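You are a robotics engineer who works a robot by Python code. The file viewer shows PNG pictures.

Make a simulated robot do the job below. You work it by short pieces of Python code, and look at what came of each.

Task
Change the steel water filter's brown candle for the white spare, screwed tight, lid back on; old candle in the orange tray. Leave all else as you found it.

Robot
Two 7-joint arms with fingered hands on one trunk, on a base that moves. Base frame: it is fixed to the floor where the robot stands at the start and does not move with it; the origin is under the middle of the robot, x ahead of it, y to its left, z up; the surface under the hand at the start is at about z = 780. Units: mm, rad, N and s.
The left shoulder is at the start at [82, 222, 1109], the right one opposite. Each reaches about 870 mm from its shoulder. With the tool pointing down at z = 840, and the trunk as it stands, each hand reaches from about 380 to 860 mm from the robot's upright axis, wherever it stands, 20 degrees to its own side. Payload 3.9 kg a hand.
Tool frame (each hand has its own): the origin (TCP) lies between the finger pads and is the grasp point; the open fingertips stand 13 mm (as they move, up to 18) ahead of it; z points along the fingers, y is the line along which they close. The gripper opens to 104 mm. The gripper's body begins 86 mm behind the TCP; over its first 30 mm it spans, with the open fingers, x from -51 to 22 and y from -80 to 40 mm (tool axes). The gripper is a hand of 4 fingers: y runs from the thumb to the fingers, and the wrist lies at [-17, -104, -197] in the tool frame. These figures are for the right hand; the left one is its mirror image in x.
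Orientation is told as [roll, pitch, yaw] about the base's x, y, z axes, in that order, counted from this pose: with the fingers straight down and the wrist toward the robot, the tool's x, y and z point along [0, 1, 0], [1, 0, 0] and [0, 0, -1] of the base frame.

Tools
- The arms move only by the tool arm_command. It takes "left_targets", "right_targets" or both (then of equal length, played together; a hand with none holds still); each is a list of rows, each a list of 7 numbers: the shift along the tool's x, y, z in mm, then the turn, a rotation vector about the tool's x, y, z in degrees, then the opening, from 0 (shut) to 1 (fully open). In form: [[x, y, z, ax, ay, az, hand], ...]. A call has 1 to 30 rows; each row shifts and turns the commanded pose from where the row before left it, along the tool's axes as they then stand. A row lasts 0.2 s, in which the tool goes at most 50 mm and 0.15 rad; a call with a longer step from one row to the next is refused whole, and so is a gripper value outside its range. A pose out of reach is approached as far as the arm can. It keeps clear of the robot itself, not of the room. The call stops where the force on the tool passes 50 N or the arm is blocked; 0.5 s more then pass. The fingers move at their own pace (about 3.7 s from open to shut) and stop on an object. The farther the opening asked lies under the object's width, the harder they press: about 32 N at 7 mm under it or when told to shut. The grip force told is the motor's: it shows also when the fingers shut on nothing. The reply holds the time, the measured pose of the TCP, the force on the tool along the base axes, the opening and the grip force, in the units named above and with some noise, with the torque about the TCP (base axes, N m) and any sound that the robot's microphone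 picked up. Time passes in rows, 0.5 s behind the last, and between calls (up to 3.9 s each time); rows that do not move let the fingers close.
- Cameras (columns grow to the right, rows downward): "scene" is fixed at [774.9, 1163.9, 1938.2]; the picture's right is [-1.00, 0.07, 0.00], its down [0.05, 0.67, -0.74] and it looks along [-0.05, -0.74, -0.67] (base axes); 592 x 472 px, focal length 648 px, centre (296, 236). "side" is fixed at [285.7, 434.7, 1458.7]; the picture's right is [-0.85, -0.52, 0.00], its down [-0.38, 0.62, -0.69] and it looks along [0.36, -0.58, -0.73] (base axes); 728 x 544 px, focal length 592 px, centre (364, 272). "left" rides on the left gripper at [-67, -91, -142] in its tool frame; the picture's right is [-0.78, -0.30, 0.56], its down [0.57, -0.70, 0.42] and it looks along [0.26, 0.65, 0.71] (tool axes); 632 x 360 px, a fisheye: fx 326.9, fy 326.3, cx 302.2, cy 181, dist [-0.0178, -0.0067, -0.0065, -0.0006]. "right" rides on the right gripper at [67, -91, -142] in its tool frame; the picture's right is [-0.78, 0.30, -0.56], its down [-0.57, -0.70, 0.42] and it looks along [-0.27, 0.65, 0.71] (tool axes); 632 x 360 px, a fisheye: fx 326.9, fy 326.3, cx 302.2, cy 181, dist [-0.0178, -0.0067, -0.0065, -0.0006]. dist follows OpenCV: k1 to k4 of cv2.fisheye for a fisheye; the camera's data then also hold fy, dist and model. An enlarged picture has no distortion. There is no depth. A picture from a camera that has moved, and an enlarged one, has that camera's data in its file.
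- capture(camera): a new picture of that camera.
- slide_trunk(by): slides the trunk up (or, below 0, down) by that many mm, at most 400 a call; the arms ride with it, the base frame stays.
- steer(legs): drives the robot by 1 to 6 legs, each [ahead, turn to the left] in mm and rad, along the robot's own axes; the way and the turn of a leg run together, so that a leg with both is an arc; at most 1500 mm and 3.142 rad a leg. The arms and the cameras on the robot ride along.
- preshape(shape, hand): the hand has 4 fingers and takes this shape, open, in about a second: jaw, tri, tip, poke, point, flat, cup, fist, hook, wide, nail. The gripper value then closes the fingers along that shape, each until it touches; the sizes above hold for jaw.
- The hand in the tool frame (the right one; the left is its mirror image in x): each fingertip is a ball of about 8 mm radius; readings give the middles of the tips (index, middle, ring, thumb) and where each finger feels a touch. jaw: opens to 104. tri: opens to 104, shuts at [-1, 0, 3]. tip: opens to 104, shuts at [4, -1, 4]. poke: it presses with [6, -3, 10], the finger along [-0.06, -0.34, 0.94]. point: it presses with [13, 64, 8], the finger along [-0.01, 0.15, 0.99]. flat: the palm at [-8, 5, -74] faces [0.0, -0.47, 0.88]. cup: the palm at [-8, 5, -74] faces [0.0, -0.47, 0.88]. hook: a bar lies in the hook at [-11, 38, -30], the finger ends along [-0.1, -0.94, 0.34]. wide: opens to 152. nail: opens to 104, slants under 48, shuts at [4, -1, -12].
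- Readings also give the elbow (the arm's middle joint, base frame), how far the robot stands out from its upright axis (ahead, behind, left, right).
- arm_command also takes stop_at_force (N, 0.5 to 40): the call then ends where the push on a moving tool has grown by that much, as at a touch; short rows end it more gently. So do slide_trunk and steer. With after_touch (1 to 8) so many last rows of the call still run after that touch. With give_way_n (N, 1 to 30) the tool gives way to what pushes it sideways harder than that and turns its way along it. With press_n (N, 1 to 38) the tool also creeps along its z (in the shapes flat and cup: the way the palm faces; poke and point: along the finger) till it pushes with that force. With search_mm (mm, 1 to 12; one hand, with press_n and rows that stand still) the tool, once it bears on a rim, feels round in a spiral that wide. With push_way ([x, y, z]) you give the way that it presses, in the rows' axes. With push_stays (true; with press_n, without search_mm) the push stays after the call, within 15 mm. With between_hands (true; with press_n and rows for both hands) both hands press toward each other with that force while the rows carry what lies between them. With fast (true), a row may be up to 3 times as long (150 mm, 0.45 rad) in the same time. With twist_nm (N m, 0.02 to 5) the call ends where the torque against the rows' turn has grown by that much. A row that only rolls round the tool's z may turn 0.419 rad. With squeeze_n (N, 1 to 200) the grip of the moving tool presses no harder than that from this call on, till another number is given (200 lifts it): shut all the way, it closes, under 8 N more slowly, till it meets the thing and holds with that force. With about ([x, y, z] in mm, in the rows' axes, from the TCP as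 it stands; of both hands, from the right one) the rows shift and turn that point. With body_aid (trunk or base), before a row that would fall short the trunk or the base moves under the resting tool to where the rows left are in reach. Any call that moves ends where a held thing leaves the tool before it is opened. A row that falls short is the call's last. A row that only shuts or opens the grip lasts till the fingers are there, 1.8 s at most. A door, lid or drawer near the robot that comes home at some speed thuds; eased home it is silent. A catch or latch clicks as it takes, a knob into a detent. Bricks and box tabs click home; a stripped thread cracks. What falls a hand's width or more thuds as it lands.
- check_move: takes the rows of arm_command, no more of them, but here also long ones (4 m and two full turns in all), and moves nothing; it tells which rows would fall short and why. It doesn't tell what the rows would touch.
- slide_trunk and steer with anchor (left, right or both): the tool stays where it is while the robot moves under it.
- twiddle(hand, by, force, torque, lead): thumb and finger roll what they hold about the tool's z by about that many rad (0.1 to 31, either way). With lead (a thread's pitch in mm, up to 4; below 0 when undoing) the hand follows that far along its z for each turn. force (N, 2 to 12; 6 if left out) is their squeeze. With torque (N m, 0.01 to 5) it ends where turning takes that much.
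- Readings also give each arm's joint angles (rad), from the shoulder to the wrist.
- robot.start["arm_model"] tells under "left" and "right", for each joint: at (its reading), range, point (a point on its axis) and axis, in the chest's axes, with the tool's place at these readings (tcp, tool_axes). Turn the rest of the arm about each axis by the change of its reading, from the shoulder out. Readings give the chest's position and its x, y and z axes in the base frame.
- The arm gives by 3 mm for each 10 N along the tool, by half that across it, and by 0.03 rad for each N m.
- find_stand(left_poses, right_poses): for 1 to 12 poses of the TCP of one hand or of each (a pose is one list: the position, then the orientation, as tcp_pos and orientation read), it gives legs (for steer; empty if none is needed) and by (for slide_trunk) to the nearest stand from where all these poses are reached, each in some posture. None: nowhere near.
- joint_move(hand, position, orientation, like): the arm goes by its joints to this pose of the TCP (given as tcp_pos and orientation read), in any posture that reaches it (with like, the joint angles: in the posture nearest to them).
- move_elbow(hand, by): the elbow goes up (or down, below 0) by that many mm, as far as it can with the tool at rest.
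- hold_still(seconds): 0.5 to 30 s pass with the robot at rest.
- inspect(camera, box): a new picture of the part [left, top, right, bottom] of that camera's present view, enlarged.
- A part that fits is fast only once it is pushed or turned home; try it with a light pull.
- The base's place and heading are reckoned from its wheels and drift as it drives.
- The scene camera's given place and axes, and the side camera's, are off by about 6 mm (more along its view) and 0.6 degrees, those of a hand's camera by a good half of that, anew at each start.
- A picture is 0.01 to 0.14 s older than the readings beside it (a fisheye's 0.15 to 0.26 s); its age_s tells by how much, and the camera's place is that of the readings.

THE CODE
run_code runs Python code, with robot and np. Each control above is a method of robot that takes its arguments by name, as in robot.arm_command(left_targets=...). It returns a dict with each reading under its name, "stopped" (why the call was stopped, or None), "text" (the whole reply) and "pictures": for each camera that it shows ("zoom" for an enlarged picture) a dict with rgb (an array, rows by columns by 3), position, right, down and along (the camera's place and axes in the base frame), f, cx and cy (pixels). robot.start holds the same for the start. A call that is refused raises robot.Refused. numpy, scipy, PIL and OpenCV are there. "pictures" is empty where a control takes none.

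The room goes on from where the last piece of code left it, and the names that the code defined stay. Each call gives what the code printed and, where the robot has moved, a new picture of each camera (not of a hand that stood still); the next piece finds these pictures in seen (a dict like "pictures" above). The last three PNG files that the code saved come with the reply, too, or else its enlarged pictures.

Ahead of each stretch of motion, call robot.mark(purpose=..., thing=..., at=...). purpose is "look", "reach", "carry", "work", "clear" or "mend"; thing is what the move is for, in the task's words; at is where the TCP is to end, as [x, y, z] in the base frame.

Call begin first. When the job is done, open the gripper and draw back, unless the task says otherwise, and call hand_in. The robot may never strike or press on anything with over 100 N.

Request:
begin()

```text
The code runs in /workdir/runs/start0.
t: 0.0
left_tcp_pos: [528.2, 221.1, 1025.8]
left_orientation: [-0.002, -0.001, 0.0]
left_ft_force: [0.5, 0.8, 0.5]
left_torque: [0.0, 0.0, 0.0]
left_width: 103.7
left_finger_force: 0.0
left_shape: jaw
left_fingertips: [[-12.0, 58.6, 3.4], [11.1, 59.6, 3.9], [34.4, 59.9, 0.1], [-0.1, -59.7, 0.9]]
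left_joint angles: [0.614, 0.682, -0.133, 2.269, 0.681, -2.009, 0.702]
left_elbow: [262.0, 383.1, 944.8]
right_tcp_pos: [486.2, -273.3, 975.5]
right_orientation: [0.001, 0.0, 0.001]
right_ft_force: [0.4, 0.3, -0.3]
right_torque: [-0.01, -0.01, -0.02]
right_width: 103.8
right_finger_force: 0.1
right_shape: jaw
right_fingertips: [[11.3, 59.8, 3.1], [-11.4, 60.5, 4.0], [-35.1, 58.9, 0.1], [0.0, -60.0, 0.2]]
right_joint angles: [0.337, 0.532, 0.051, 2.403, 0.529, -2.009, 0.457]
right_elbow: [196.6, -360.8, 882.9]
trunk travel left (down, up): [-558.0, 382.0]
robot x, y, heading: [-0.7, 1.5, 0.0]
stands out: [605.0, 235.0, 457.0, 435.0]
chest position: [-0.3, 0.5, 1104.7]
chest axes: [[1.0, 0.0, -0.0002], [0.0, 1.0, 0.0], [0.0002, 0.0, 1.0]]
at 0 s; pictures: scene, right, left, side
```

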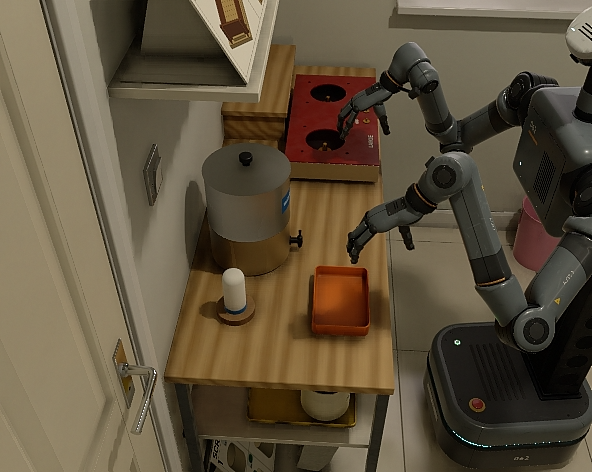

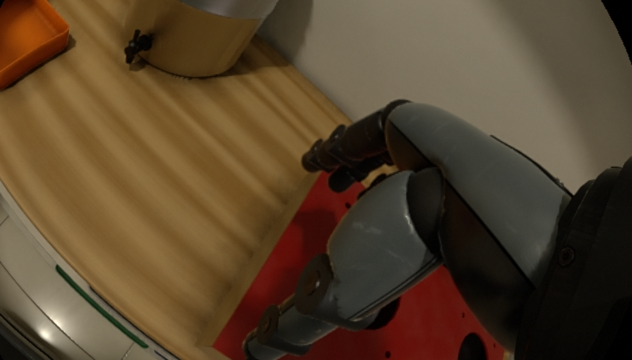

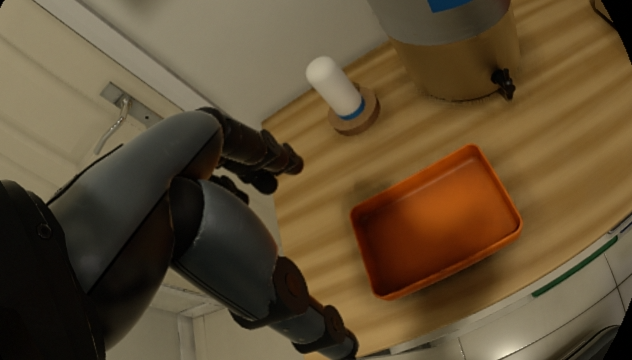

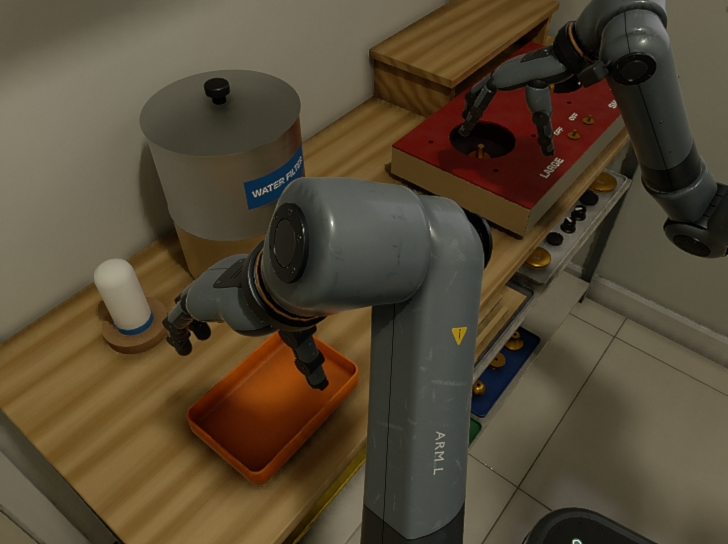

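```python
print(robot.start.keys())
for k,v in robot.start.items():
    if k not in('pictures','text'): print(k,v)
for c,p in robot.start['pictures'].items():
    print(c,{k:(v if k!='rgb' else v.shape) for k,v in p.items()})
r=robot.inspect(camera='scene',box=[180,130,330,340])
r2=robot.inspect(camera='side',box=[80,50,330,370])
r3=robot.inspect(camera='left',box=[290,0,540,150])
print(r['text']);print({k:(v if k!='rgb' else v.shape) for k,v in r['pictures']['zoom'].items()})
```

```text
dict_keys(['stopped', 'text', 't', 'left_tcp_pos', 'left_orientation', 'left_ft_force', 'left_torque', 'left_width', 'left_finger_force', 'left_shape', 'left_fingertips', 'left_joint angles', 'left_elbow', 'right_tcp_pos', 'right_orientation', 'right_ft_force', 'right_torque', 'right_width', 'right_finger_force', 'right_shape', 'right_fingertips', 'right_joint angles', 'right_elbow', 'trunk travel left (down, up)', 'robot x, y, heading', 'stands out', 'chest position', 'chest axes', 'pictures', 'arm_model'])
stopped None
t 0.0
left_tcp_pos [528.2, 221.1, 1025.8]
left_orientation [-0.002, -0.001, 0.0]
left_ft_force [0.5, 0.8, 0.5]
left_torque [0.0, 0.0, 0.0]
left_width 103.7
left_finger_force 0.0
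left_shape jaw
left_fingertips [[-12.0, 58.6, 3.4], [11.1, 59.6, 3.9], [34.4, 59.9, 0.1], [-0.1, -59.7, 0.9]]
left_joint angles [0.614, 0.682, -0.133, 2.269, 0.681, -2.009, 0.702]
left_elbow [262.0, 383.1, 944.8]
right_tcp_pos [486.2, -273.3, 975.5]
right_orientation [0.001, 0.0, 0.001]
right_ft_force [0.4, 0.3, -0.3]
right_torque [-0.01, -0.01, -0.02]
right_width 103.8
right_finger_force 0.1
right_shape jaw
right_fingertips [[11.3, 59.8, 3.1], [-11.4, 60.5, 4.0], [-35.1, 58.9, 0.1], [0.0, -60.0, 0.2]]
right_joint angles [0.337, 0.532, 0.051, 2.403, 0.529, -2.009, 0.457]
right_elbow [196.6, -360.8, 882.9]
trunk travel left (down, up) [-558.0, 382.0]
robot x, y, heading [-0.7, 1.5, 0.0]
stands out [605.0, 235.0, 457.0, 435.0]
chest position [-0.3, 0.5, 1104.7]
chest axes [[1.0, 0.0, -0.0002], [0.0, 1.0, 0.0], [0.0002, 0.0, 1.0]]
arm_model {'left': {'at': [0.61453, 0.68295, -0.13352, 2.26928, 0.67998, -2.00818, 0.70075], 'range': [[-1.15192, 2.96706], [-0.40143, 2.56563], [-2.56563, 2.56563], [0.03491, 2.51327], [-2.86234, 2.86234], [-2.00713, 2.00713], [-3.00197, 3.00197]], 'point': [[69.8, 153.5, 0.1], [81.7, 221.9, 3.7], [128.1, 272.3, -49.5], [261.3, 381.8, -159.7], [322.1, 326.0, -82.3], [422.9, 237.7, 116.6], [456.0, 237.7, 72.6]], 'axis': [[0.0, -0.9553, -0.2955], [0.8169, -0.1704, 0.551], [-0.535, -0.581, 0.6134], [0.105, -0.7661, -0.634], [-0.298, 0.584, -0.7551], [-0.5149, -0.7644, -0.388], [-0.6019, 0.0001, 0.7986]], 'slides': [False, False, False, False, False, False, False], 'tcp': [527.3, 220.9, -80.0], 'tool_axes': [[0.0, 1.0, -0.0001], [1.0, 0.0, 0.0001], [0.0001, -0.0001, -1.0]]}, 'right': {'at': [0.3372, 0.53267, 0.05027, 2.40367, 0.52883, -2.0094, 0.4578], 'range': [[-1.15192, 2.96706], [-0.40143, 2.56563], [-2.56563, 2.56563], [0.03491, 2.51327], [-2.86234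, 2.86234], [-2.00713, 2.00713], [-3.00197, 3.00197]], 'point': [[69.8, -153.5, 0.1], [76.6, -222.7, 1.2], [104.6, -265.4, -69.0], [197.7, -363.3, -222.6], [267.8, -328.3, -141.0], [380.6, -290.7, 67.2], [413.7, -290.7, 23.3]], 'axis': [[0.0, -0.9553, 0.2955], [-0.9436, -0.0978, -0.3163], [0.3221, -0.4916, -0.809], [-0.1236, -0.8691, 0.4789], [0.3932, 0.4002, 0.8278], [0.353, -0.897, 0.266], [0.6017, -0.0001, -0.7987]], 'slides': [False, False, False, False, False, False, False], 'tcp': [485.0, -274.0, -129.4], 'tool_axes': [[0.0001, 1.0, -0.0001], [1.0, -0.0001, -0.0001], [-0.0001, -0.0001, -1.0]]}}
scene {'position': array([ 774.9, 1163.9, 1938.2]), 'right': array([-0.9973,  0.0736,  0.    ]), 'down': array([ 0.0494,  0.6696, -0.7411]), 'along': array([-0.0546, -0.7391, -0.6714]), 'f': 648.4, 'cx': 296.0, 'cy': 236.0, 'age_s': 0.105, 'rgb': (472, 592, 3)}
right {'position': array([ 394. , -207.6, 1117.6]), 'right': array([ 0.2967, -0.7755,  0.5573]), 'down': array([-0.7009, -0.5733, -0.4245]), 'along': array([ 0.6487, -0.2646, -0.7136]), 'f': 326.9, 'cx': 302.2, 'cy': 181.0, 'fy': 326.3, 'dist': array([-0.0178, -0.0067, -0.0065, -0.0006]), 'model': 'fisheye', 'age_s': 0.214, 'rgb': (360, 632, 3)}
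left {'position': array([ 436.3,  154.6, 1168.1]), 'right': array([-0.2969, -0.7767, -0.5556]), 'down': array([-0.7015,  0.5721, -0.425 ]), 'along': array([ 0.6478,  0.2636, -0.7148]), 'f': 326.9, 'cx': 302.2, 'cy': 181.0, 'fy': 326.3, 'dist': array([-0.0178, -0.0067, -0.0065, -0.0006]), 'model': 'fisheye', 'age_s': 0.191, 'rgb': (360, 632, 3)}
side {'position': array([ 285.7,  434.7, 1458.7]), 'right': array([-0.8512, -0.5248,  0.    ]), 'down': array([-0.3819,  0.6194, -0.686 ]), 'along': array([ 0.36  , -0.5839, -0.7276]), 'f': 592.3, 'cx': 364.0, 'cy': 272.0, 'age_s': 0.1, 'rgb': (544, 728, 3)}
2.25 times; it has an f, cx and cy of its own
{'position': array([ 774.9, 1163.9, 1938.2]), 'right': array([-0.9973,  0.0736,  0.    ]), 'down': array([ 0.0494,  0.6696, -0.7411]), 'along': array([-0.0546, -0.7391, -0.6714]), 'f': 1457.4, 'cx': 388.2, 'cy': 238.2, 'age_s': 0.105, 'rgb': (472, 592, 3)}
at 0 s; pictures: 002_zoom.png, 003_zoom.png, 004_zoom.png
```

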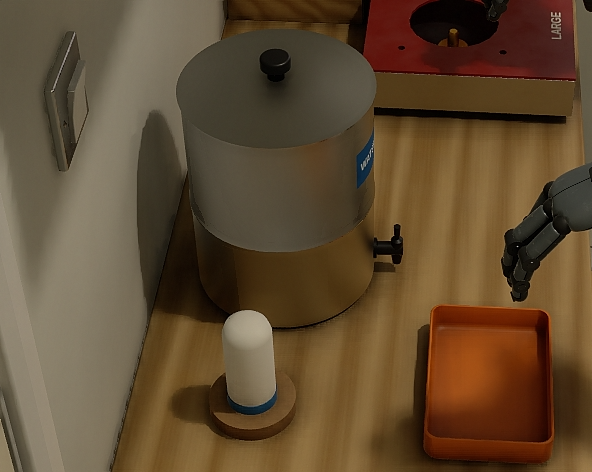

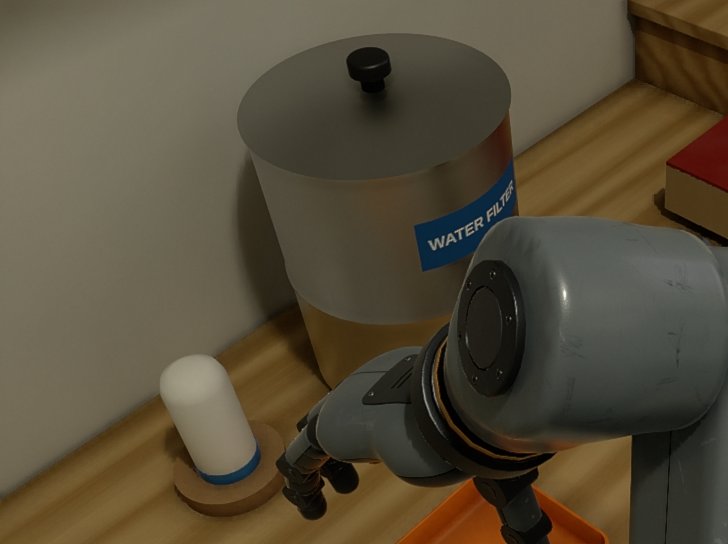

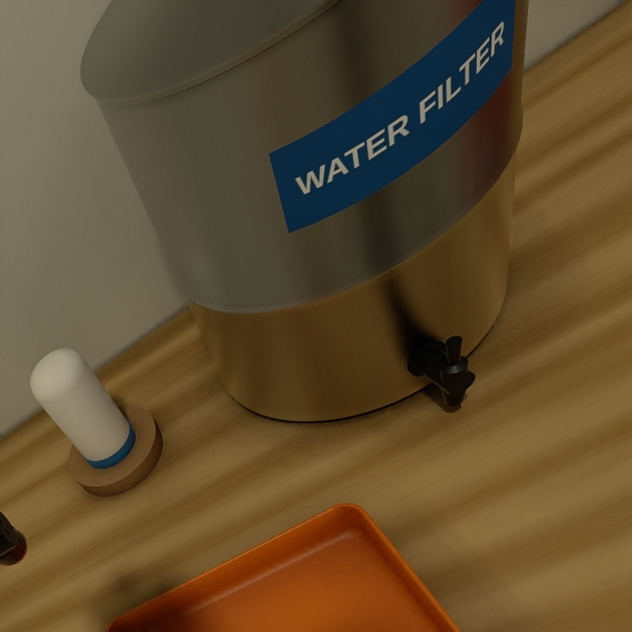

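```python
import numpy as np, cv2
from PIL import Image, ImageDraw
from scipy.spatial.transform import Rotation as Rot
from scipy.optimize import least_squares
np.set_printoptions(precision=2,suppress=True)
def ray(p,u,v):
    if p.get('model')=='fisheye':
        K=np.array([[p['f'],0,p['cx']],[0,p['fy'],p['cy']],[0,0,1]])
        x,y=cv2.fisheye.undistortPoints(np.array([[[u,v]]],float),K,np.array(p['dist'],float))[0,0]
    else:
        x=(u-p['cx'])/p['f'];y=(v-p['cy'])/p.get('fy',p['f'])
    d=x*np.array(p['right'])+y*np.array(p['down'])+np.array(p['along'])
    return np.array(p['position'],float),d/np.linalg.norm(d)
def proj(p,X):
    X=np.atleast_2d(np.array(X,float))-np.array(p['position'])
    c=np.stack([X@p['right'],X@p['down'],X@p['along']],1)
    if p.get('model')=='fisheye':
        r=np.hypot(c[:,0],c[:,1]);th=np.arctan2(r,c[:,2]);k=p['dist']
        td=th*(1+k[0]*th**2+k[1]*th**4+k[2]*th**6+k[3]*th**8)
        return np.stack([p['cx']+p['f']*td*c[:,0]/r,p['cy']+p['fy']*td*c[:,1]/r],1)
    return np.stack([p['cx']+p['f']*c[:,0]/c[:,2],p['cy']+p.get('fy',p['f'])*c[:,1]/c[:,2]],1)
def onz(p,u,v,z):
    o,d=ray(p,u,v);return o+d*(z-o[2])/d[2]
def tri(*obs):
    A=np.zeros((3,3));b=np.zeros(3);R=[]
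    for p,u,v in obs:
        o,d=ray(p,u,v);M=np.eye(3)-np.outer(d,d);A+=M;b+=M@o;R.append((o,M))
    X=np.linalg.solve(A,b)
    return X,[float(np.linalg.norm(M@(X-o))) for o,M in R]
Zs,Zd,Zl=r['pictures']['zoom'],r2['pictures']['zoom'],r3['pictures']['zoom']
print('knob',tri((Zs,275,57),(Zd,368,58)))
print('spare top',tri((Zs,247,322),(Zd,190,367),(Zl,55,362)))
P0=robot.start['pictures']
print('tap',tri((Zs,397,226),(Zl,455,339)))
a=robot.inspect(camera='scene',box=[195,130,300,215])['pictures']['zoom']
b=robot.inspect(camera='side',box=[130,50,310,185])['pictures']['zoom']
c=robot.inspect(camera='left',box=[290,40,400,150])['pictures']['zoom']
```

```text
knob (array([ 799.15,  -48.72, 1084.68]), [4.318441893849344, 4.318441893849587])
spare top (array([837.44, 153.89, 911.42]), [5.756773759506984, 2.0813143226925246, 4.527427639658827])
tap (array([673.41, -38.53, 855.57]), [6.442685390908559, 6.4426853909085855])
at 0 s; pictures: 005_zoom.png, 006_zoom.png, 007_zoom.png
```

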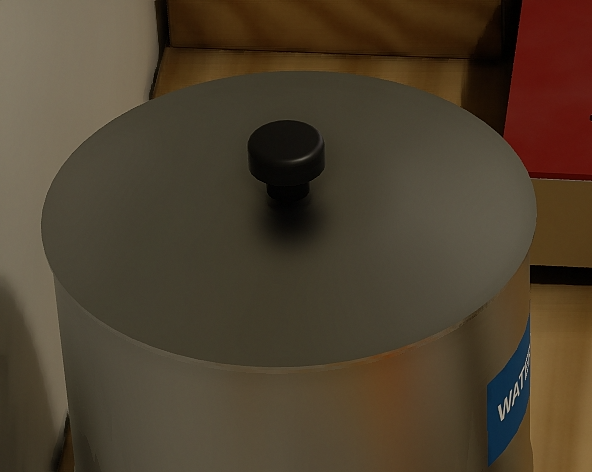

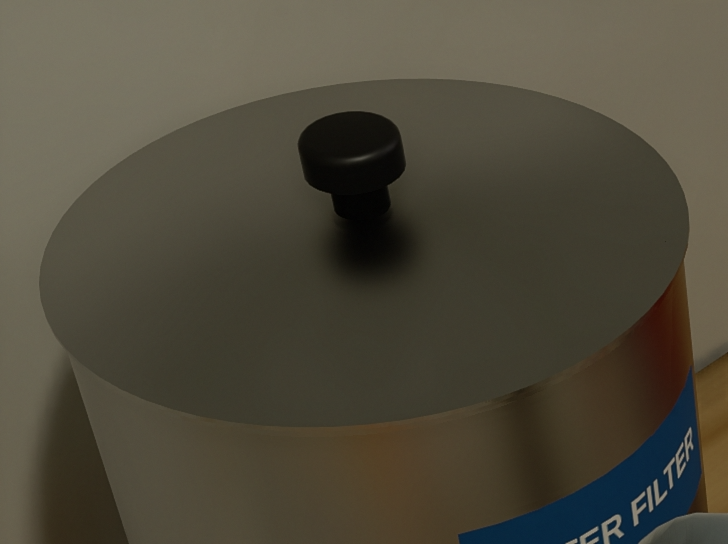

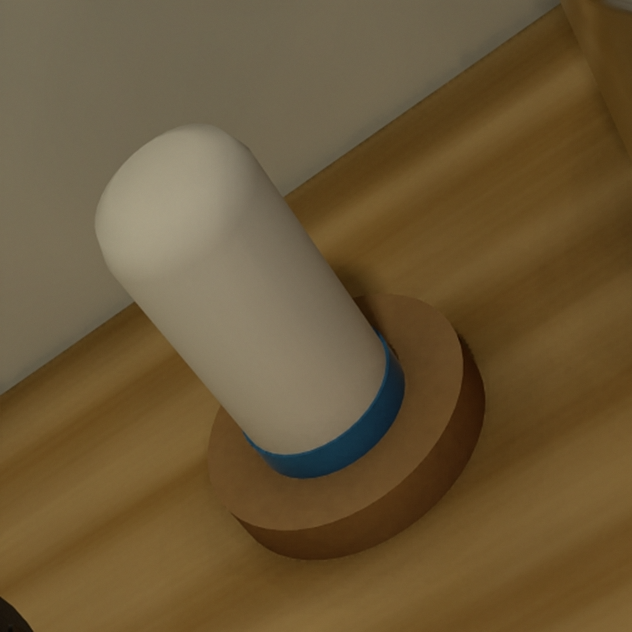

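```python
Ks,Kd,Sl=a,b,c
Ts=robot.inspect(camera='scene',box=[290,215,425,345])['pictures']['zoom']
Td=robot.inspect(camera='side',box=[80,240,380,500])['pictures']['zoom']
Hs=robot.inspect(camera='scene',box=[90,0,400,200])['pictures']['zoom']
```

```text
at 0 s; pictures: 008_zoom.png, 009_zoom.png, 010_zoom.png
```

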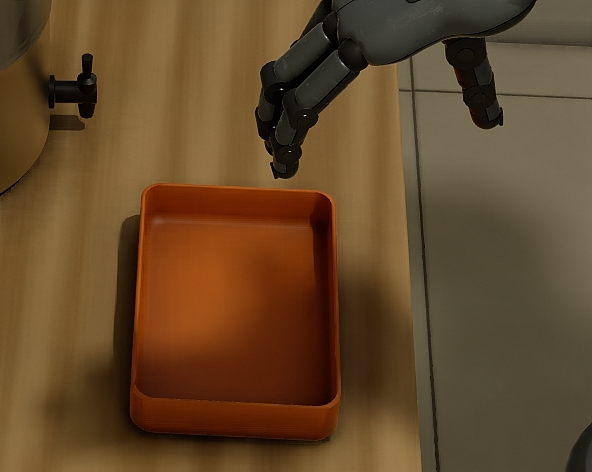

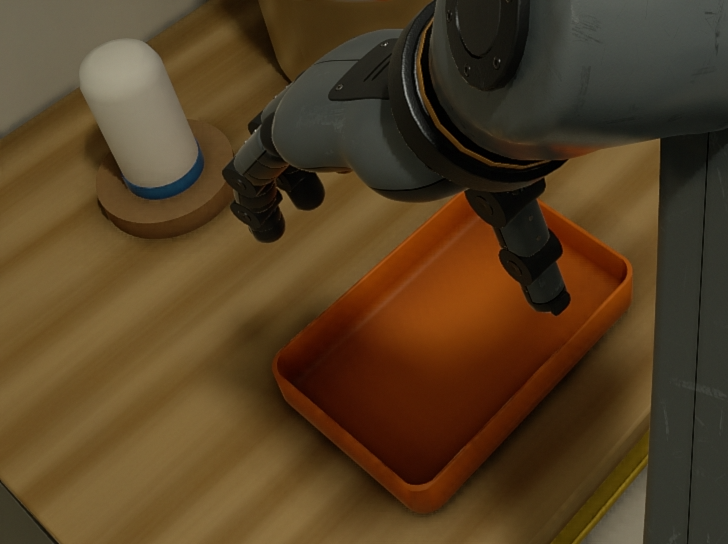

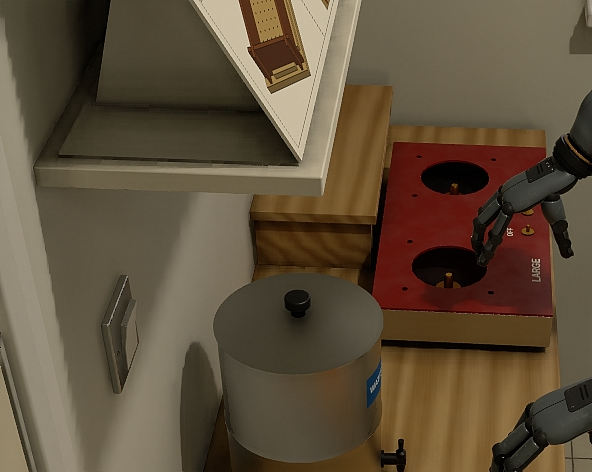

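```python
Tl=robot.inspect(camera='left',box=[335,50,560,310])['pictures']['zoom']
Fr=robot.inspect(camera='right',box=[20,0,300,130])['pictures']['zoom']
Ss=robot.inspect(camera='scene',box=[200,225,310,330])['pictures']['zoom']
```

```text
at 0 s; pictures: 011_zoom.png, 012_zoom.png, 013_zoom.png
```

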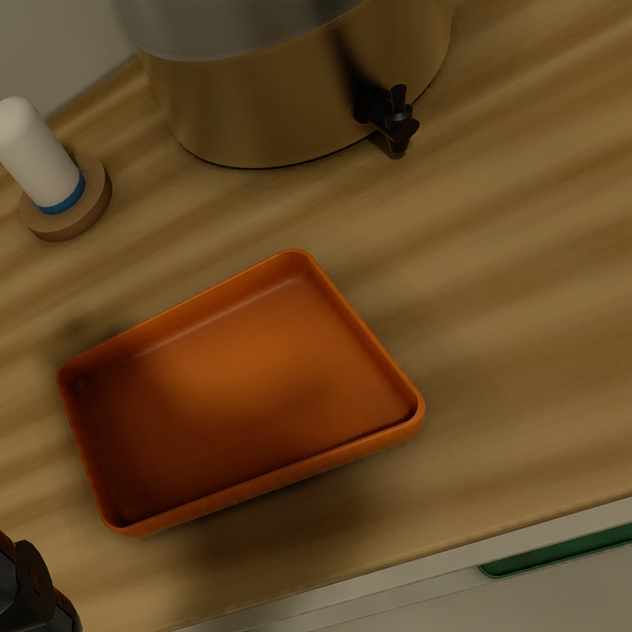

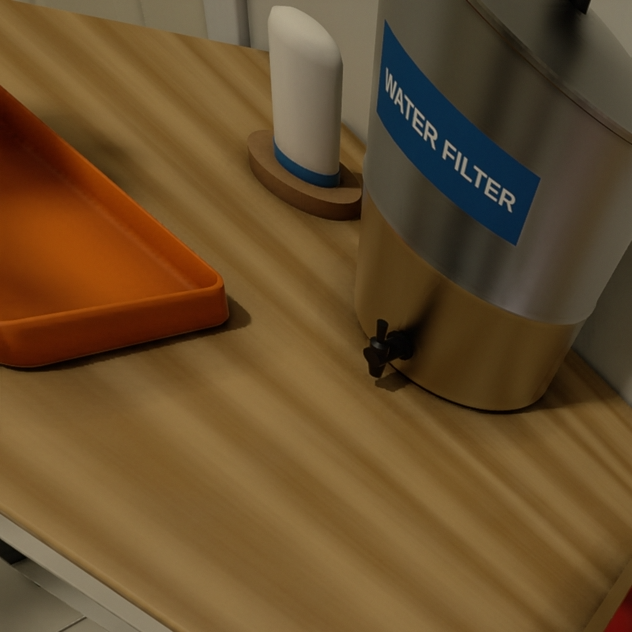

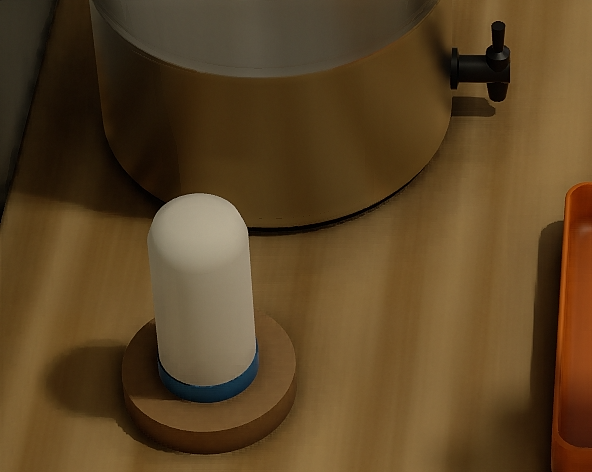

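```python
cam_of={}
IM=dict(Ks=(Ks,'scene'),Kd=(Kd,'side'),Sl=(Sl,'left'),Ts=(Ts,'scene'),Td=(Td,'side'),Tl=(Tl,'left'),Fr=(Fr,'right'),Ss=(Ss,'scene'),Zl=(Zl,'left'),Zs=(Zs,'scene'),Zd=(Zd,'side'),Hs=(Hs,'scene'))
def corr(p,c):
    q=dict(p);R=Rot.from_rotvec(np.radians(c[3:6])).as_matrix()
    q['position']=np.array(p['position'])+c[:3]
    for k in('right','down','along'):q[k]=R@np.array(p[k])
    return q
circ={'lid':{'Ks':[(41,228),(300,71),(537,210),(280,367),(150,101),(462,109),(55,277),(527,254)],
 'Kd':[(39,283),(420,78),(689,225),(320,427),(70,352),(683,260)],'Zl':[(81,72),(100,99),(130,102)]},
 'bot':{'Tl':[(260,169),(340,152),(200,159)],'Fr':[(490,412),(440,398),(535,402)],'Ss':[(270,233),(350,218),(410,182)],'Zl':[(320,422),(250,412),(390,405)]},
 'seam':{'Tl':[(210,61),(300,33)],'Fr':[(560,324),(470,294),(400,237)],'Ss':[(260,77),(150,54),(380,50)],'Zd':[(380,324),(320,311)]},
 'stand':{'Sl':[(208,465),(285,529),(400,294),(463,350),(400,481)],'Ss':[(122,372),(297,365),(210,431)],'Td':[(97,185),(150,224),(200,119)]},
 'standb':{'Sl':[(315,560),(485,402),(420,516)],'Ss':[(210,454)],'Td':[(155,238)],'Fr':[(340,220)]},
 'knob':{'Ks':[(248,146),(325,143)],'Kd':[(298,146),(404,139)]}}
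pts={'tap':{'Ss':(498,25),'Tl':(399,88),'Fr':(382,322)},
 'knobtop':{'Ks':(286,141),'Kd':(350,137)},
 'trayA':{'Ts':(146,187),'Tl':(297,249),'Fr':(222,281)},
 'trayB':{'Ts':(332,195),'Tl':(424,408),'Td':(632,269)},
 'trayC':{'Ts':(135,394),'Tl':(57,371),'Td':(273,364)},
 'trayD':{'Ts':(336,404),'Tl':(114,530),'Td':(420,491)}}
fix={'thumb':([468.5,221,1025],{'Ts':(487,116),'Td':(546,298)}),'ring':([588,255.5,1025.7],{'Ts':(286,167),'Td':(267,227)})}
cams=['scene','side','left','right']
def unpack(x):
    C={c:x[6*i:6*i+6] for i,c in enumerate(cams)};y=x[24:]
    G=dict(lid=(y[0],y[1],y[2],y[3]),bot=(y[0],y[1],y[4],y[5]),seam=(y[0],y[1],y[6],y[7]),stand=(y[8],y[9],y[10],y[11]),standb=(y[8],y[9],y[4],y[11]),knob=(y[0],y[1],y[12]-3,y[13]))
    P={k:y[14+3*i:17+3*i] for i,k in enumerate(pts)};P['knobtop']=np.array([y[0],y[1],y[12]])
    return C,G,P
def res(x):
    C,G,P=unpack(x);o=[]
    Q={k:corr(p,C[c]) for k,(p,c) in IM.items()}
    for g,d in circ.items():
        cx,cy,cz,rr=G[g]
        for k,L in d.items():
            for u,v in L:
                X=onz(Q[k],u,v,cz);e=X[:2]-[cx,cy];n=np.linalg.norm(e);_,dd=ray(Q[k],u,v)
                t=np.array([-e[1],e[0],0])/n;m=np.cross(t,dd);m/=np.linalg.norm(m)
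                o.append((n-rr)*abs(m[:2]@e/n)/0.8)
    for g,d in pts.items():
        for k,(u,v) in d.items():
            oo,dd=ray(Q[k],u,v);o+=list(np.cross(P[g]-oo,dd)/1.5)
    for g,(X,d) in fix.items():
        for k,(u,v) in d.items():
            oo,dd=ray(Q[k],u,v);o+=list(np.cross(np.array(X)-oo,dd)/2)
    for c in cams:
        s=1 if c in('scene','side') else .55
        o+=list(C[c][:3]/(5*s))+list(C[c][3:]/(.45*s))
    o.append((x[28]-780)/4)
    return np.array(o)
x0=np.r_[np.zeros(24),800,-45,1050,110,780,100,910,105,837,154,800,45,1085,16,673,-38,855,800,-45,1085,640,80,810,500,80,810,640,280,810,500,280,810]
s=least_squares(res,x0);CC,G,PP=unpack(s.x)
print(s.cost,len(s.fun));print(CC);print({k:np.round(v,1) for k,v in G.items()});print(PP);print(np.round(s.fun,1))
sd=np.sqrt(np.diag(np.linalg.pinv(s.jac.T@s.jac)));print(sd[24:38])
Q={k:corr(p,CC[c]) for k,(p,c) in IM.items()}
sc=corr(P0['scene'],CC['scene']);sdc=corr(P0['side'],CC['side'])
for n,(u,v) in dict(tabFL=(393,390),tabBL=(165,377),tabF2=(382,190),tabB2=(205,210),stoveFL=(377,182),stoveBL=(288,178)).items(): print(n,onz(sc,u,v,780))
print('base front',onz(sc,428,370,250),onz(sc,424,400,100))
for u,v in[(37,168),(324,180),(37,186),(322,195),(360,0)]:
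    o,d=ray(Q['Hs'],u,v);print((u,v),[o+d*(z-o[2])/d[2] for z in(1350,1450,1550,1600)], o+d*(955-o[0])/d[0])
```

```text
13.38536720657291 148
{'scene': array([ 1.68,  1.55, -0.51,  0.41,  0.5 ,  0.3 ]), 'side': array([ 2.08, -0.6 , -2.44,  0.43, -0.11, -0.21]), 'left': array([ 0.14, -0.29,  1.66,  0.02,  0.05, -0.01]), 'right': array([ 0.06, -0.15, -0.86,  0.05,  0.06,  0.05])}
{'lid': array([ 800.1,  -45.9, 1040.9,  102.6]), 'bot': array([800.1, -45.9, 783.1,  98.5]), 'seam': array([800.1, -45.9, 903.4, 102.9]), 'stand': array([837.3, 160.6, 800.3,  45.1]), 'standb': array([837.3, 160.6, 783.1,  45.1]), 'knob': array([ 800.1,  -45.9, 1073.3,   16.2])}
{'tap': array([673.58, -35.72, 849.58]), 'knobtop': array([ 800.11,  -45.89, 1076.33]), 'trayA': array([639.88,  60.05, 815.85]), 'trayB': array([518.84,  76.55, 818.93]), 'trayC': array([663.32, 238.72, 816.77]), 'trayD': array([542.11, 253.97, 817.18])}
[-0.2  0.1  0.3 -0.5 -0.4  0.   0.4  0.1  0.4  0.1 -0.4 -0.5 -0.3  0.1
  0.1 -0.3  1.1 -0.8  1.1  0.2  0.  -0.4  0.6  0.4 -0.3 -1.  -0.7  1.
 -0.4  0.8 -0.7 -0.7  0.9 -0.1 -0.3 -0.2  0.  -0.3  0.7 -0.3 -0.7  0.1
  0.2 -0.7 -0.3  0.2  0.3 -0.5  0.8  0.2  0.2 -0.  -0.3  1.  -0.3  0.1
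 -0.6  0.1  0.2  0.3 -0.1 -0.3  0.3 -0.1  0.4 -0.3  0.2 -0.1  0.2 -0.3
  0.1 -0.1  0.   0.2 -0.2 -0.3 -0.6  0.6  0.1  0.9 -0.2  0.4 -0.2  0.2
  0.3  0.3 -0.4 -0.4 -0.2 -0.1  0.  -0.3  0.2 -0.4 -0.5  0.4  0.4  0.5
  0.4 -0.2  0.1 -0.2 -0.1 -0.   0.1 -0.1  0.4  0.1  0.2 -0.3  0.2 -0.1
 -0.2  0.2  0.5  0.7 -0.1 -0.  -0.   0.  -0.2  0.  -0.1  0.3  0.3 -0.1
  0.9  1.1  0.7  0.4 -0.1 -0.5  1.  -0.2 -0.5  0.1 -0.1  0.6  0.1  0.2
 -0.   0.  -0.1 -0.3  0.2  0.2  0.2  0.8]
code5:53: RuntimeWarning: invalid value encountered in sqrt
  sd=np.sqrt(np.diag(np.linalg.pinv(s.jac.T@s.jac)));print(sd[24:38])
[1.76 1.84 1.65 0.43 2.05 0.87 2.65 2.11 1.72 1.8  2.04 0.32 1.95 0.49]
tabFL [508.89 397.19 780.  ]
tabBL [988.58 334.77 780.  ]
tabF2 [ 420.16 -272.22  780.  ]
tabB2 [ 922.76 -212.32  780.  ]
stoveFL [ 428.52 -310.05  780.  ]
stoveBL [ 685.88 -343.65  780.  ]
base front [262.94 -20.98 250.  ] [256.5   -9.39 100.  ]
(37, 168) [array([1031.52,  120.2 , 1350.  ]), array([ 988.14,  298.06, 1450.  ]), array([ 944.76,  475.92, 1550.  ]), array([ 923.07,  564.84, 1600.  ])] [ 955.    433.95 1526.41]
(324, 180) [array([ 765.97,  155.83, 1350.  ]), array([ 767.78,  327.62, 1450.  ]), array([ 769.58,  499.42, 1550.  ]), array([ 770.49,  585.31, 1600.  ])] [  955.   18142.68 11820.05]
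(37, 186) [array([1026.93,  152.73, 1350.  ]), array([ 984.34,  325.05, 1450.  ]), array([ 941.74,  497.37, 1550.  ]), array([ 920.44,  583.53, 1600.  ])] [ 955.    443.72 1518.86]
(322, 195) [array([ 768.49,  182.07, 1350.  ]), array([ 769.87,  349.4 , 1450.  ]), array([ 771.25,  516.73, 1550.  ]), array([ 771.94,  600.39, 1600.  ])] [  955.   22853.1  14898.82]
(360, 0) [array([ 713.2 , -247.99, 1350.  ]), array([ 723.99,   -7.48, 1450.  ]), array([ 734.77,  233.02, 1550.  ]), array([ 740.16,  353.28, 1600.  ])] [ 955.   5144.05 3591.96]
at 0 s; pictures: none, as the robot has not moved
```

```python
AM=robot.start['arm_model']
R0=np.array([[0,1,0],[1,0,0],[0,0,-1.]]).T
def Rof(o): return Rot.from_euler('xyz',o).as_matrix()@R0
def oof(R): return Rot.from_matrix(R@R0.T).as_euler('xyz')
def rod(a,t):
    K=np.array([[0,-a[2],a[1]],[a[2],0,-a[0]],[-a[1],a[0],0]]);return np.eye(3)+np.sin(t)*K+(1-np.cos(t))*K@K
MM={h:dict(at=np.array(AM[h]['at']),p=np.array(AM[h]['point']),a=np.array(AM[h]['axis'])/np.linalg.norm(AM[h]['axis'],axis=1)[:,None],rg=np.array(AM[h]['range']),tcp=np.array(AM[h]['tcp']),R=np.array(AM[h]['tool_axes']).T) for h in AM}
def fk(h,q,ch):
    m=MM[h];R=rod([0,0,1],ch[3]);t=np.array(ch[:3],float);P=[]
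    for i in range(7):
        P.append(R@m['p'][i]+t);Ri=rod(m['a'][i],q[i]-m['at'][i])
        t=t+R@(m['p'][i]-Ri@m['p'][i]);R=R@Ri
    return R@m['tcp']+t,R@m['R'],np.array(P)
def ik(h,p,R,ch,q0,w=3):
    m=MM[h]
    def f(q):
        t,Rq,P=fk(h,q,ch);return np.r_[t-p,300*Rot.from_matrix(Rq@R.T).as_rotvec(),w*(q-q0)]
    s=least_squares(f,np.clip(q0,m['rg'][:,0]+.03,m['rg'][:,1]-.03),bounds=(m['rg'][:,0]+.02,m['rg'][:,1]-.02),max_nfev=40)
    return s.x,np.linalg.norm(s.fun[:6])
print('knob base',[ (z,proj(Q['Ks'],[800,-46+9,z]),proj(Q['Ks'],[800,-46+16.2,z])) for z in(1042,1046,1050,1058,1062)])
print('spare',[(z,proj(Q['Ss'],[837.3,160.6-12,z]),proj(Q['Fr'],[837.3,160.6,z])) for z in(895,900,905,910)])
print('spare dia',(251-148)/Ss['f']*((np.array([837,160,885])-Ss['position'])@Ss['along']),(259-158)/Ss['f']*((np.array([837,160,805])-Ss['position'])@Ss['along']))
for ch in[(140,0,1254,0),(140,-20,1254,-.25),(140,-20,1354,-.25),(140,-20,1304,-.13),(140,-30,1304,-.4)]:
    q,e=ik('left',np.array([800,-46,990]),Rof([0,0,-.5]),ch,MM['left']['at']);print(ch)
    for sgn in(1,-1):
        qq=q.copy()
        for y in np.arange(-30,-30+sgn*121,sgn*15):
            qq,e=ik('left',np.array([800,-46,990]),Rof([0,0,np.radians(y)]),ch,qq)
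            if y%30==0:print('  ',y,round(e,1),qq,fk('left',qq,ch)[2][3].round())
```

```text
knob base [(1042, array([[289.91, 222.76]]), array([[290.12, 233.26]])), (1046, array([[289.49, 214.95]]), array([[289.7 , 225.44]])), (1050, array([[289.08, 207.11]]), array([[289.29, 217.59]])), (1058, array([[288.25, 191.34]]), array([[288.46, 201.81]])), (1062, array([[287.83, 183.42]]), array([[288.04, 193.88]]))]
spare [(895, array([[199.26, 218.25]]), array([[305.4 ,  43.96]])), (900, array([[198.7 , 211.22]]), array([[305.34,  36.15]])), (905, array([[198.13, 204.15]]), array([[305.27,  28.18]])), (910, array([[197.56, 197.05]]), array([[305.2 ,  20.03]]))]
spare dia 51.08867531135281 51.95788702439359
(140, 0, 1254, 0)
   -30 0.0 [ 0.86  0.23 -0.69  1.43  0.51 -1.29  0.4 ] [ 458.  234. 1087.]
   0 0.0 [ 0.87  0.11 -0.73  1.36  0.17 -1.47  0.93] [ 454.  200. 1083.]
   30 0.0 [ 0.97 -0.04 -0.73  1.13  0.01 -1.69  1.38] [ 459.  151. 1102.]
   60 0.0 [ 1.19 -0.21 -0.66  0.68  0.03 -1.83  1.82] [ 464.   90. 1154.]
   90 20.7 [ 1.62 -0.2  -1.71  0.36  1.5  -1.78  2.4 ] [ 471.   58. 1235.]
   -30 0.0 [ 0.86  0.23 -0.69  1.43  0.51 -1.29  0.4 ] [ 458.  234. 1087.]
   -60 0.0 [ 0.94  0.26 -0.62  1.31  0.93 -1.26 -0.23] [ 473.  239. 1110.]
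   -90 0.1 [ 1.13  0.19 -0.55  0.95  1.27 -1.41 -0.91] [ 497.  205. 1156.]
   -120 19.0 [ 1.45  0.06 -0.69  0.36  1.57 -1.58 -1.59] [ 508.  138. 1235.]
   -150 54.3 [ 1.48  0.03 -0.79  0.36  1.59 -1.78 -2.  ] [ 504.  125. 1240.]
(140, -20, 1254, -0.25)
   -30 0.0 [ 0.59  0.53 -0.48  1.75  0.51 -1.38  0.44] [ 477.  242. 1061.]
   0 0.0 [ 0.62  0.4  -0.54  1.7   0.16 -1.59  0.93] [ 476.  205. 1051.]
   30 0.0 [ 0.71  0.25 -0.56  1.51 -0.04 -1.84  1.35] [ 484.  154. 1057.]
   60 0.1 [ 0.82 -0.06 -0.29  1.15 -0.42 -1.99  1.6 ] [ 471.   66. 1072.]
   90 0.1 [ 1.12 -0.31  0.37  0.68 -0.91 -1.99  1.97] [ 474.   -7. 1142.]
   -30 0.0 [ 0.59  0.53 -0.48  1.75  0.51 -1.38  0.44] [ 477.  242. 1061.]
   -60 0.0 [ 0.65  0.58 -0.41  1.66  0.94 -1.33 -0.16] [ 492.  251. 1080.]
   -90 0.0 [ 0.79  0.56 -0.39  1.41  1.28 -1.48 -0.76] [ 518.  229. 1108.]
   -120 0.0 [ 1.01  0.48 -0.43  1.03  1.45 -1.72 -1.32] [ 547.  182. 1152.]
   -150 3.6 [ 1.37  0.3  -0.67  0.37  1.52 -1.9  -2.01] [ 558.   90. 1231.]
(140, -20, 1354, -0.25)
   -30 0.0 [ 0.49  0.48 -0.56  1.61  0.42 -1.15  0.43] [ 450.  240. 1136.]
   0 0.0 [ 0.49  0.33 -0.57  1.54  0.03 -1.36  0.94] [ 441.  199. 1121.]
   30 0.0 [ 0.58  0.17 -0.56  1.34 -0.18 -1.61  1.38] [ 449.  146. 1127.]
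   60 0.0 [ 0.74  0.02 -0.49  1.03 -0.24 -1.82  1.8 ] [ 466.   90. 1156.]
   90 0.1 [ 1.02 -0.09 -0.35  0.56 -0.11 -1.91  2.27] [ 491.   35. 1220.]
   -30 0.0 [ 0.49  0.48 -0.56  1.61  0.42 -1.15  0.43] [ 450.  240. 1136.]
   -60 0.0 [ 0.57  0.57 -0.54  1.52  0.92 -1.1  -0.23] [ 474.  253. 1162.]
   -90 0.0 [ 0.74  0.53 -0.51  1.26  1.29 -1.29 -0.9 ] [ 507.  226. 1190.]
   -120 0.1 [ 1.    0.41 -0.55  0.8   1.45 -1.56 -1.52] [ 541.  162. 1238.]
   -150 19.8 [ 1.25  0.27 -0.81  0.36  1.58 -1.72 -2.1 ] [ 550.   92. 1290.]
(140, -20, 1304, -0.13)
   -30 0.0 [ 0.65  0.39 -0.62  1.56  0.47 -1.23  0.4 ] [ 454.  236. 1106.]
   0 0.0 [ 0.66  0.26 -0.65  1.5   0.1  -1.43  0.92] [ 448.  198. 1095.]
   30 0.0 [ 0.74  0.1  -0.65  1.29 -0.1  -1.68  1.37] [ 455.  148. 1106.]
   60 0.0 [ 0.91 -0.05 -0.57  0.95 -0.14 -1.87  1.79] [ 468.   91. 1141.]
   90 0.6 [ 1.3  -0.19 -0.6   0.28  0.22 -1.85  2.28] [ 484.   24. 1234.]
   -30 0.0 [ 0.65  0.39 -0.62  1.56  0.47 -1.23  0.4 ] [ 454.  236. 1106.]
   -60 0.0 [ 0.74  0.45 -0.57  1.46  0.92 -1.2  -0.23] [ 473.  244. 1129.]
   -90 0.0 [ 0.9   0.4  -0.53  1.17  1.27 -1.37 -0.89] [ 502.  217. 1164.]
   -120 0.3 [ 1.23  0.23 -0.57  0.54  1.44 -1.61 -1.58] [ 532.  137. 1237.]
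   -150 31.6 [ 1.36  0.16 -0.81  0.36  1.59 -1.77 -2.06] [ 531.  103. 1265.]
(140, -30, 1304, -0.4)
   -30 0.0 [ 0.33  0.64 -0.35  1.84  0.48 -1.28  0.44] [ 466.  244. 1090.]
   0 0.0 [ 0.37  0.49 -0.41  1.79  0.1  -1.51  0.93] [ 463.  203. 1073.]
   30 0.0 [ 0.47  0.34 -0.43  1.62 -0.13 -1.78  1.34] [ 471.  150. 1072.]
   60 0.0 [ 0.61  0.13 -0.3   1.34 -0.34 -1.99  1.66] [ 476.   79. 1084.]
   90 0.1 [ 0.87 -0.21  0.32  0.93 -0.88 -1.99  1.92] [ 470.  -20. 1133.]
   -30 0.0 [ 0.33  0.64 -0.35  1.84  0.48 -1.28  0.44] [ 466.  244. 1090.]
   -60 0.0 [ 0.39  0.72 -0.29  1.76  0.94 -1.23 -0.17] [ 485.  257. 1113.]
   -90 0.0 [ 0.54  0.72 -0.28  1.53  1.31 -1.4  -0.79] [ 516.  236. 1135.]
   -120 0.0 [ 0.76  0.67 -0.35  1.22  1.47 -1.67 -1.32] [ 551.  193. 1166.]
   -150 0.1 [ 0.99  0.57 -0.5   0.86  1.48 -1.91 -1.86] [ 576.  133. 1205.]
at 0 s; pictures: none, as the robot has not moved
```

```python
Bs=robot.inspect(camera='scene',box=[330,270,592,472])['pictures']['zoom']
Ws=robot.inspect(camera='scene',box=[60,240,260,472])['pictures']['zoom']
Wl=robot.inspect(camera='left',box=[60,0,300,170])['pictures']['zoom']
```

```text
at 0 s; pictures: 014_zoom.png, 015_zoom.png, 016_zoom.png
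```

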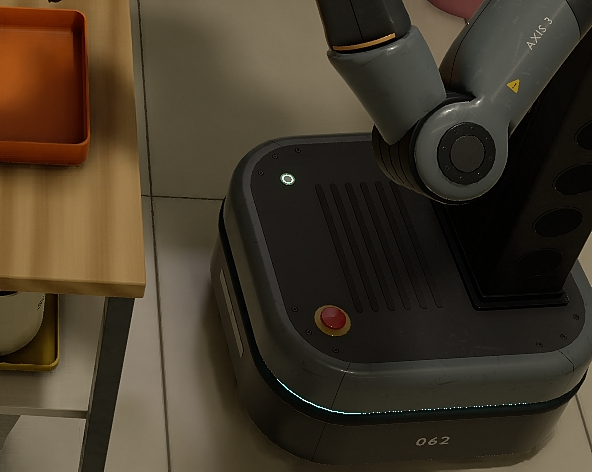

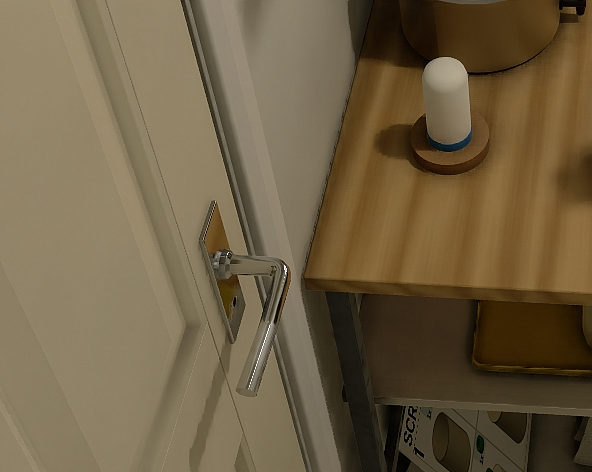

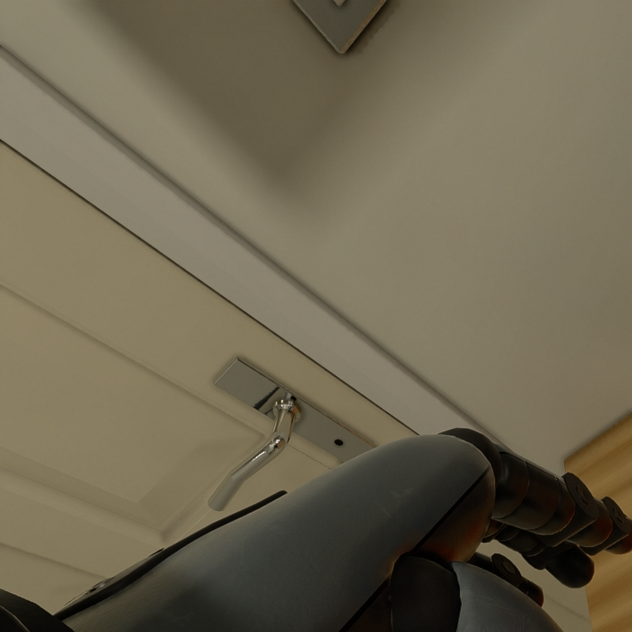

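```python
B=corr(Bs,CC['scene']);W=corr(Ws,CC['scene']);WL=corr(Wl,CC['left'])
for z in(200,250,300,350):print(z,onz(B,330,135,z),onz(B,450,392,z),onz(B,228,200,z),onz(B,262,340,z))
print('switch',tri((WL,341,53),(Q['Zs'],65,170)),'plate',tri((WL,237,357),(W,215,201)),'tabcorner',tri((WL,565,460),(W,303,277)))
print('leg',[onz(B,112,470,z) for z in(200,300,400)],onz(B,133,300,750))
print('stove',tri((sc,377,165),(sdc,530,208)),tri((sc,287,162),(sdc,392,147)))
```

```text
200 [  37.87 -240.9   200.  ] [ -1.08 198.9  200.  ] [ 222.   -128.38  200.  ] [227.96 106.43 200.  ]
250 [  59.13 -200.43  250.  ] [ 21.3  226.71 250.  ] [237.95 -91.15 250.  ] [243.75 136.9  250.  ]
300 [  80.38 -159.97  300.  ] [ 43.67 254.53 300.  ] [253.91 -53.92 300.  ] [259.54 167.37 300.  ]
350 [ 101.64 -119.5   350.  ] [ 66.05 282.34 350.  ] [269.87 -16.7  350.  ] [275.32 197.84 350.  ]
switch (array([ 975.26,  211.78, 1152.58]), [0.6012976159360081, 0.6012976159358927]) plate (array([1014.52,  467.97, 1080.52]), [1.194772768243585, 1.1947727682435454]) tabcorner (array([992.97, 330.6 , 779.12]), [1.0931880828607388, 1.093188082860458])
leg [array([461.4 , 278.55, 200.  ]), array([479.54, 329.59, 300.  ]), array([497.68, 380.63, 400.  ])] [513.47 391.41 750.  ]
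stove (array([ 436.55, -299.34,  848.16]), [0.8456863280570645, 0.8456863280569635]) (array([ 690.76, -310.32,  862.13]), [0.1713831245936166, 0.171383124593583])
at 0 s; pictures: none, as the robot has not moved
```

```python
def show(r,hs=('left','right')):
    global S
    S=r
    print('t',r['t'],'stopped',r['stopped'])
    for h in hs: print(h,r[h+'_tcp_pos'],np.degrees(r[h+'_orientation']).round(1),'F',r[h+'_ft_force'],'T',r[h+'_torque'],'w',r[h+'_width'],'g',r[h+'_finger_force'],'q',r[h+'_joint angles'])
    for k,v in r.items():
        if k not in robot.start: print('  ',k,v)
    return r
robot.mark(purpose='reach',thing="water filter's lid",at=[800,-46,1070])
show(robot.slide_trunk(by=190))
r=show(robot.steer(legs=[[140,-0.2]]))
print(r['text'])
```

```text
t 2.9 stopped None
left [528.1, 221.3, 1215.2] [-0.1  0.1  0. ] F [0.2, 0.3, 0.5] T [-0.02, 0.04, -0.01] w 103.7 g 0.1 q [0.613, 0.686, -0.133, 2.271, 0.682, -2.007, 0.702]
right [485.5, -274.0, 1163.8] [0.1 0.1 0.1] F [0.3, -0.1, 0.4] T [-0.01, 0.01, 0.03] w 103.8 g 0.0 q [0.335, 0.532, 0.051, 2.403, 0.527, -2.007, 0.456]
t 4.8 stopped None
left [696.8, 102.6, 1216.2] [  0.    0.1 -10.9] F [-0.9, -0.1, -0.5] T [-0.02, -0.01, -0.02] w 103.7 g 0.1 q [0.614, 0.686, -0.133, 2.271, 0.682, -2.007, 0.702]
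right [562.0, -375.2, 1165.7] [  0.1  -0.1 -10.9] F [-0.2, 0.5, -0.4] T [0.01, -0.01, 0.05] w 103.8 g 0.1 q [0.337, 0.532, 0.049, 2.403, 0.527, -2.009, 0.457]
t: 4.8
left_tcp_pos: [696.8, 102.6, 1216.2]
left_orientation: [0.0, 0.001, -0.19]
left_ft_force: [-0.9, -0.1, -0.5]
left_torque: [-0.02, -0.01, -0.02]
left_width: 103.7
left_finger_force: 0.1
left_shape: jaw
left_fingertips: [[-12.0, 58.6, 3.4], [11.1, 59.6, 3.9], [34.4, 59.9, 0.1], [-0.1, -59.7, 0.9]]
left_joint angles: [0.614, 0.686, -0.133, 2.271, 0.682, -2.007, 0.702]
left_elbow: [468.8, 311.4, 1133.7]
right_tcp_pos: [562.0, -375.2, 1165.7]
right_orientation: [0.001, -0.001, -0.19]
right_ft_force: [-0.2, 0.5, -0.4]
right_torque: [0.01, -0.01, 0.05]
right_width: 103.8
right_finger_force: 0.1
right_shape: jaw
right_fingertips: [[11.3, 59.8, 3.1], [-11.4, 60.5, 4.0], [-35.0, 60.0, -0.2], [0.0, -60.0, 0.2]]
right_joint angles: [0.337, 0.532, 0.049, 2.403, 0.527, -2.009, 0.457]
right_elbow: [263.7, -407.4, 1073.8]
trunk travel left (down, up): [-748.0, 192.0]
robot x, y, heading: [136.5, -12.4, -0.192]
stands out: [605.0, 238.0, 457.0, 435.0]
chest position: [137.0, -13.1, 1295.9]
chest axes: [[0.9819, -0.1895, 0.0001], [0.1895, 0.9819, -0.0002], [-0.0001, 0.0002, 1.0]]
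at 5 s; pictures: scene, right, left, side
```

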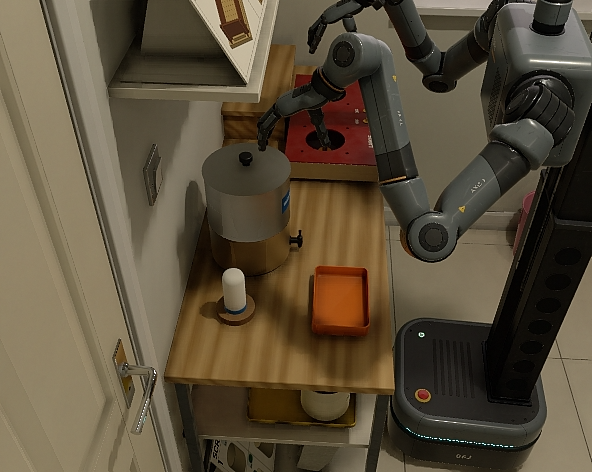

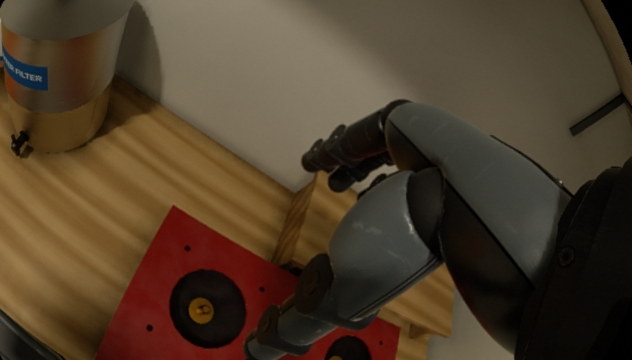

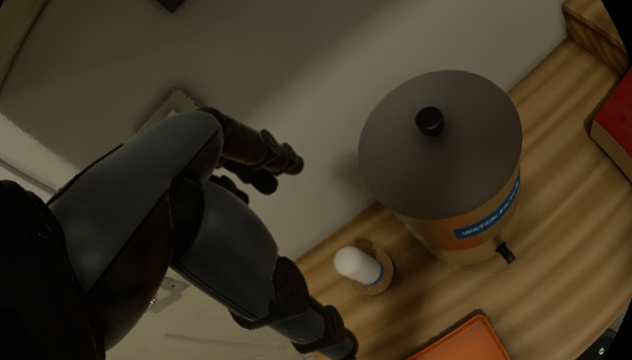

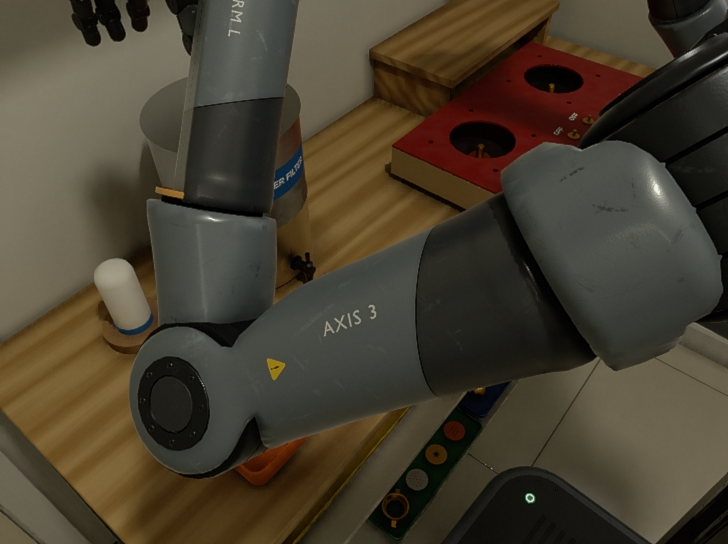

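```python
L1=robot.inspect(camera='left',box=[345,60,545,275])['pictures']['zoom']
L2=robot.inspect(camera='left',box=[320,225,410,310])['pictures']['zoom']
R1=robot.inspect(camera='right',box=[0,0,170,170])['pictures']['zoom']
def circle(c,n=90): 
    t=np.linspace(0,2*np.pi,n);return np.stack([c[0]+c[3]*np.cos(t),c[1]+c[3]*np.sin(t),np.full(n,c[2])],1)
def overlay(p,name,circs=(),points=(),gain=1.4):
    im=Image.fromarray(np.clip(p['rgb']*gain,0,255).astype(np.uint8));d=ImageDraw.Draw(im)
    for c in circs:
        for u,v in proj(p,circle(c,60)): d.point((u,v),fill=(0,255,0));d.point((u+1,v),fill=(0,255,0))
    for X in points:
        u,v=proj(p,X)[0];d.line((u-4,v,u+4,v),fill=(255,0,255));d.line((u,v-4,u,v+4),fill=(255,0,255))
    im.save(name)
for p,c,n in((L1,'left','a.png'),(L2,'left','b.png'),(R1,'right','c.png')):
    overlay(corr(p,CC[c]),n,G.values(),list(PP.values())+[[837.3,160.6,905]])
```

```text
at 5 s; pictures: a.png, b.png, c.png
```

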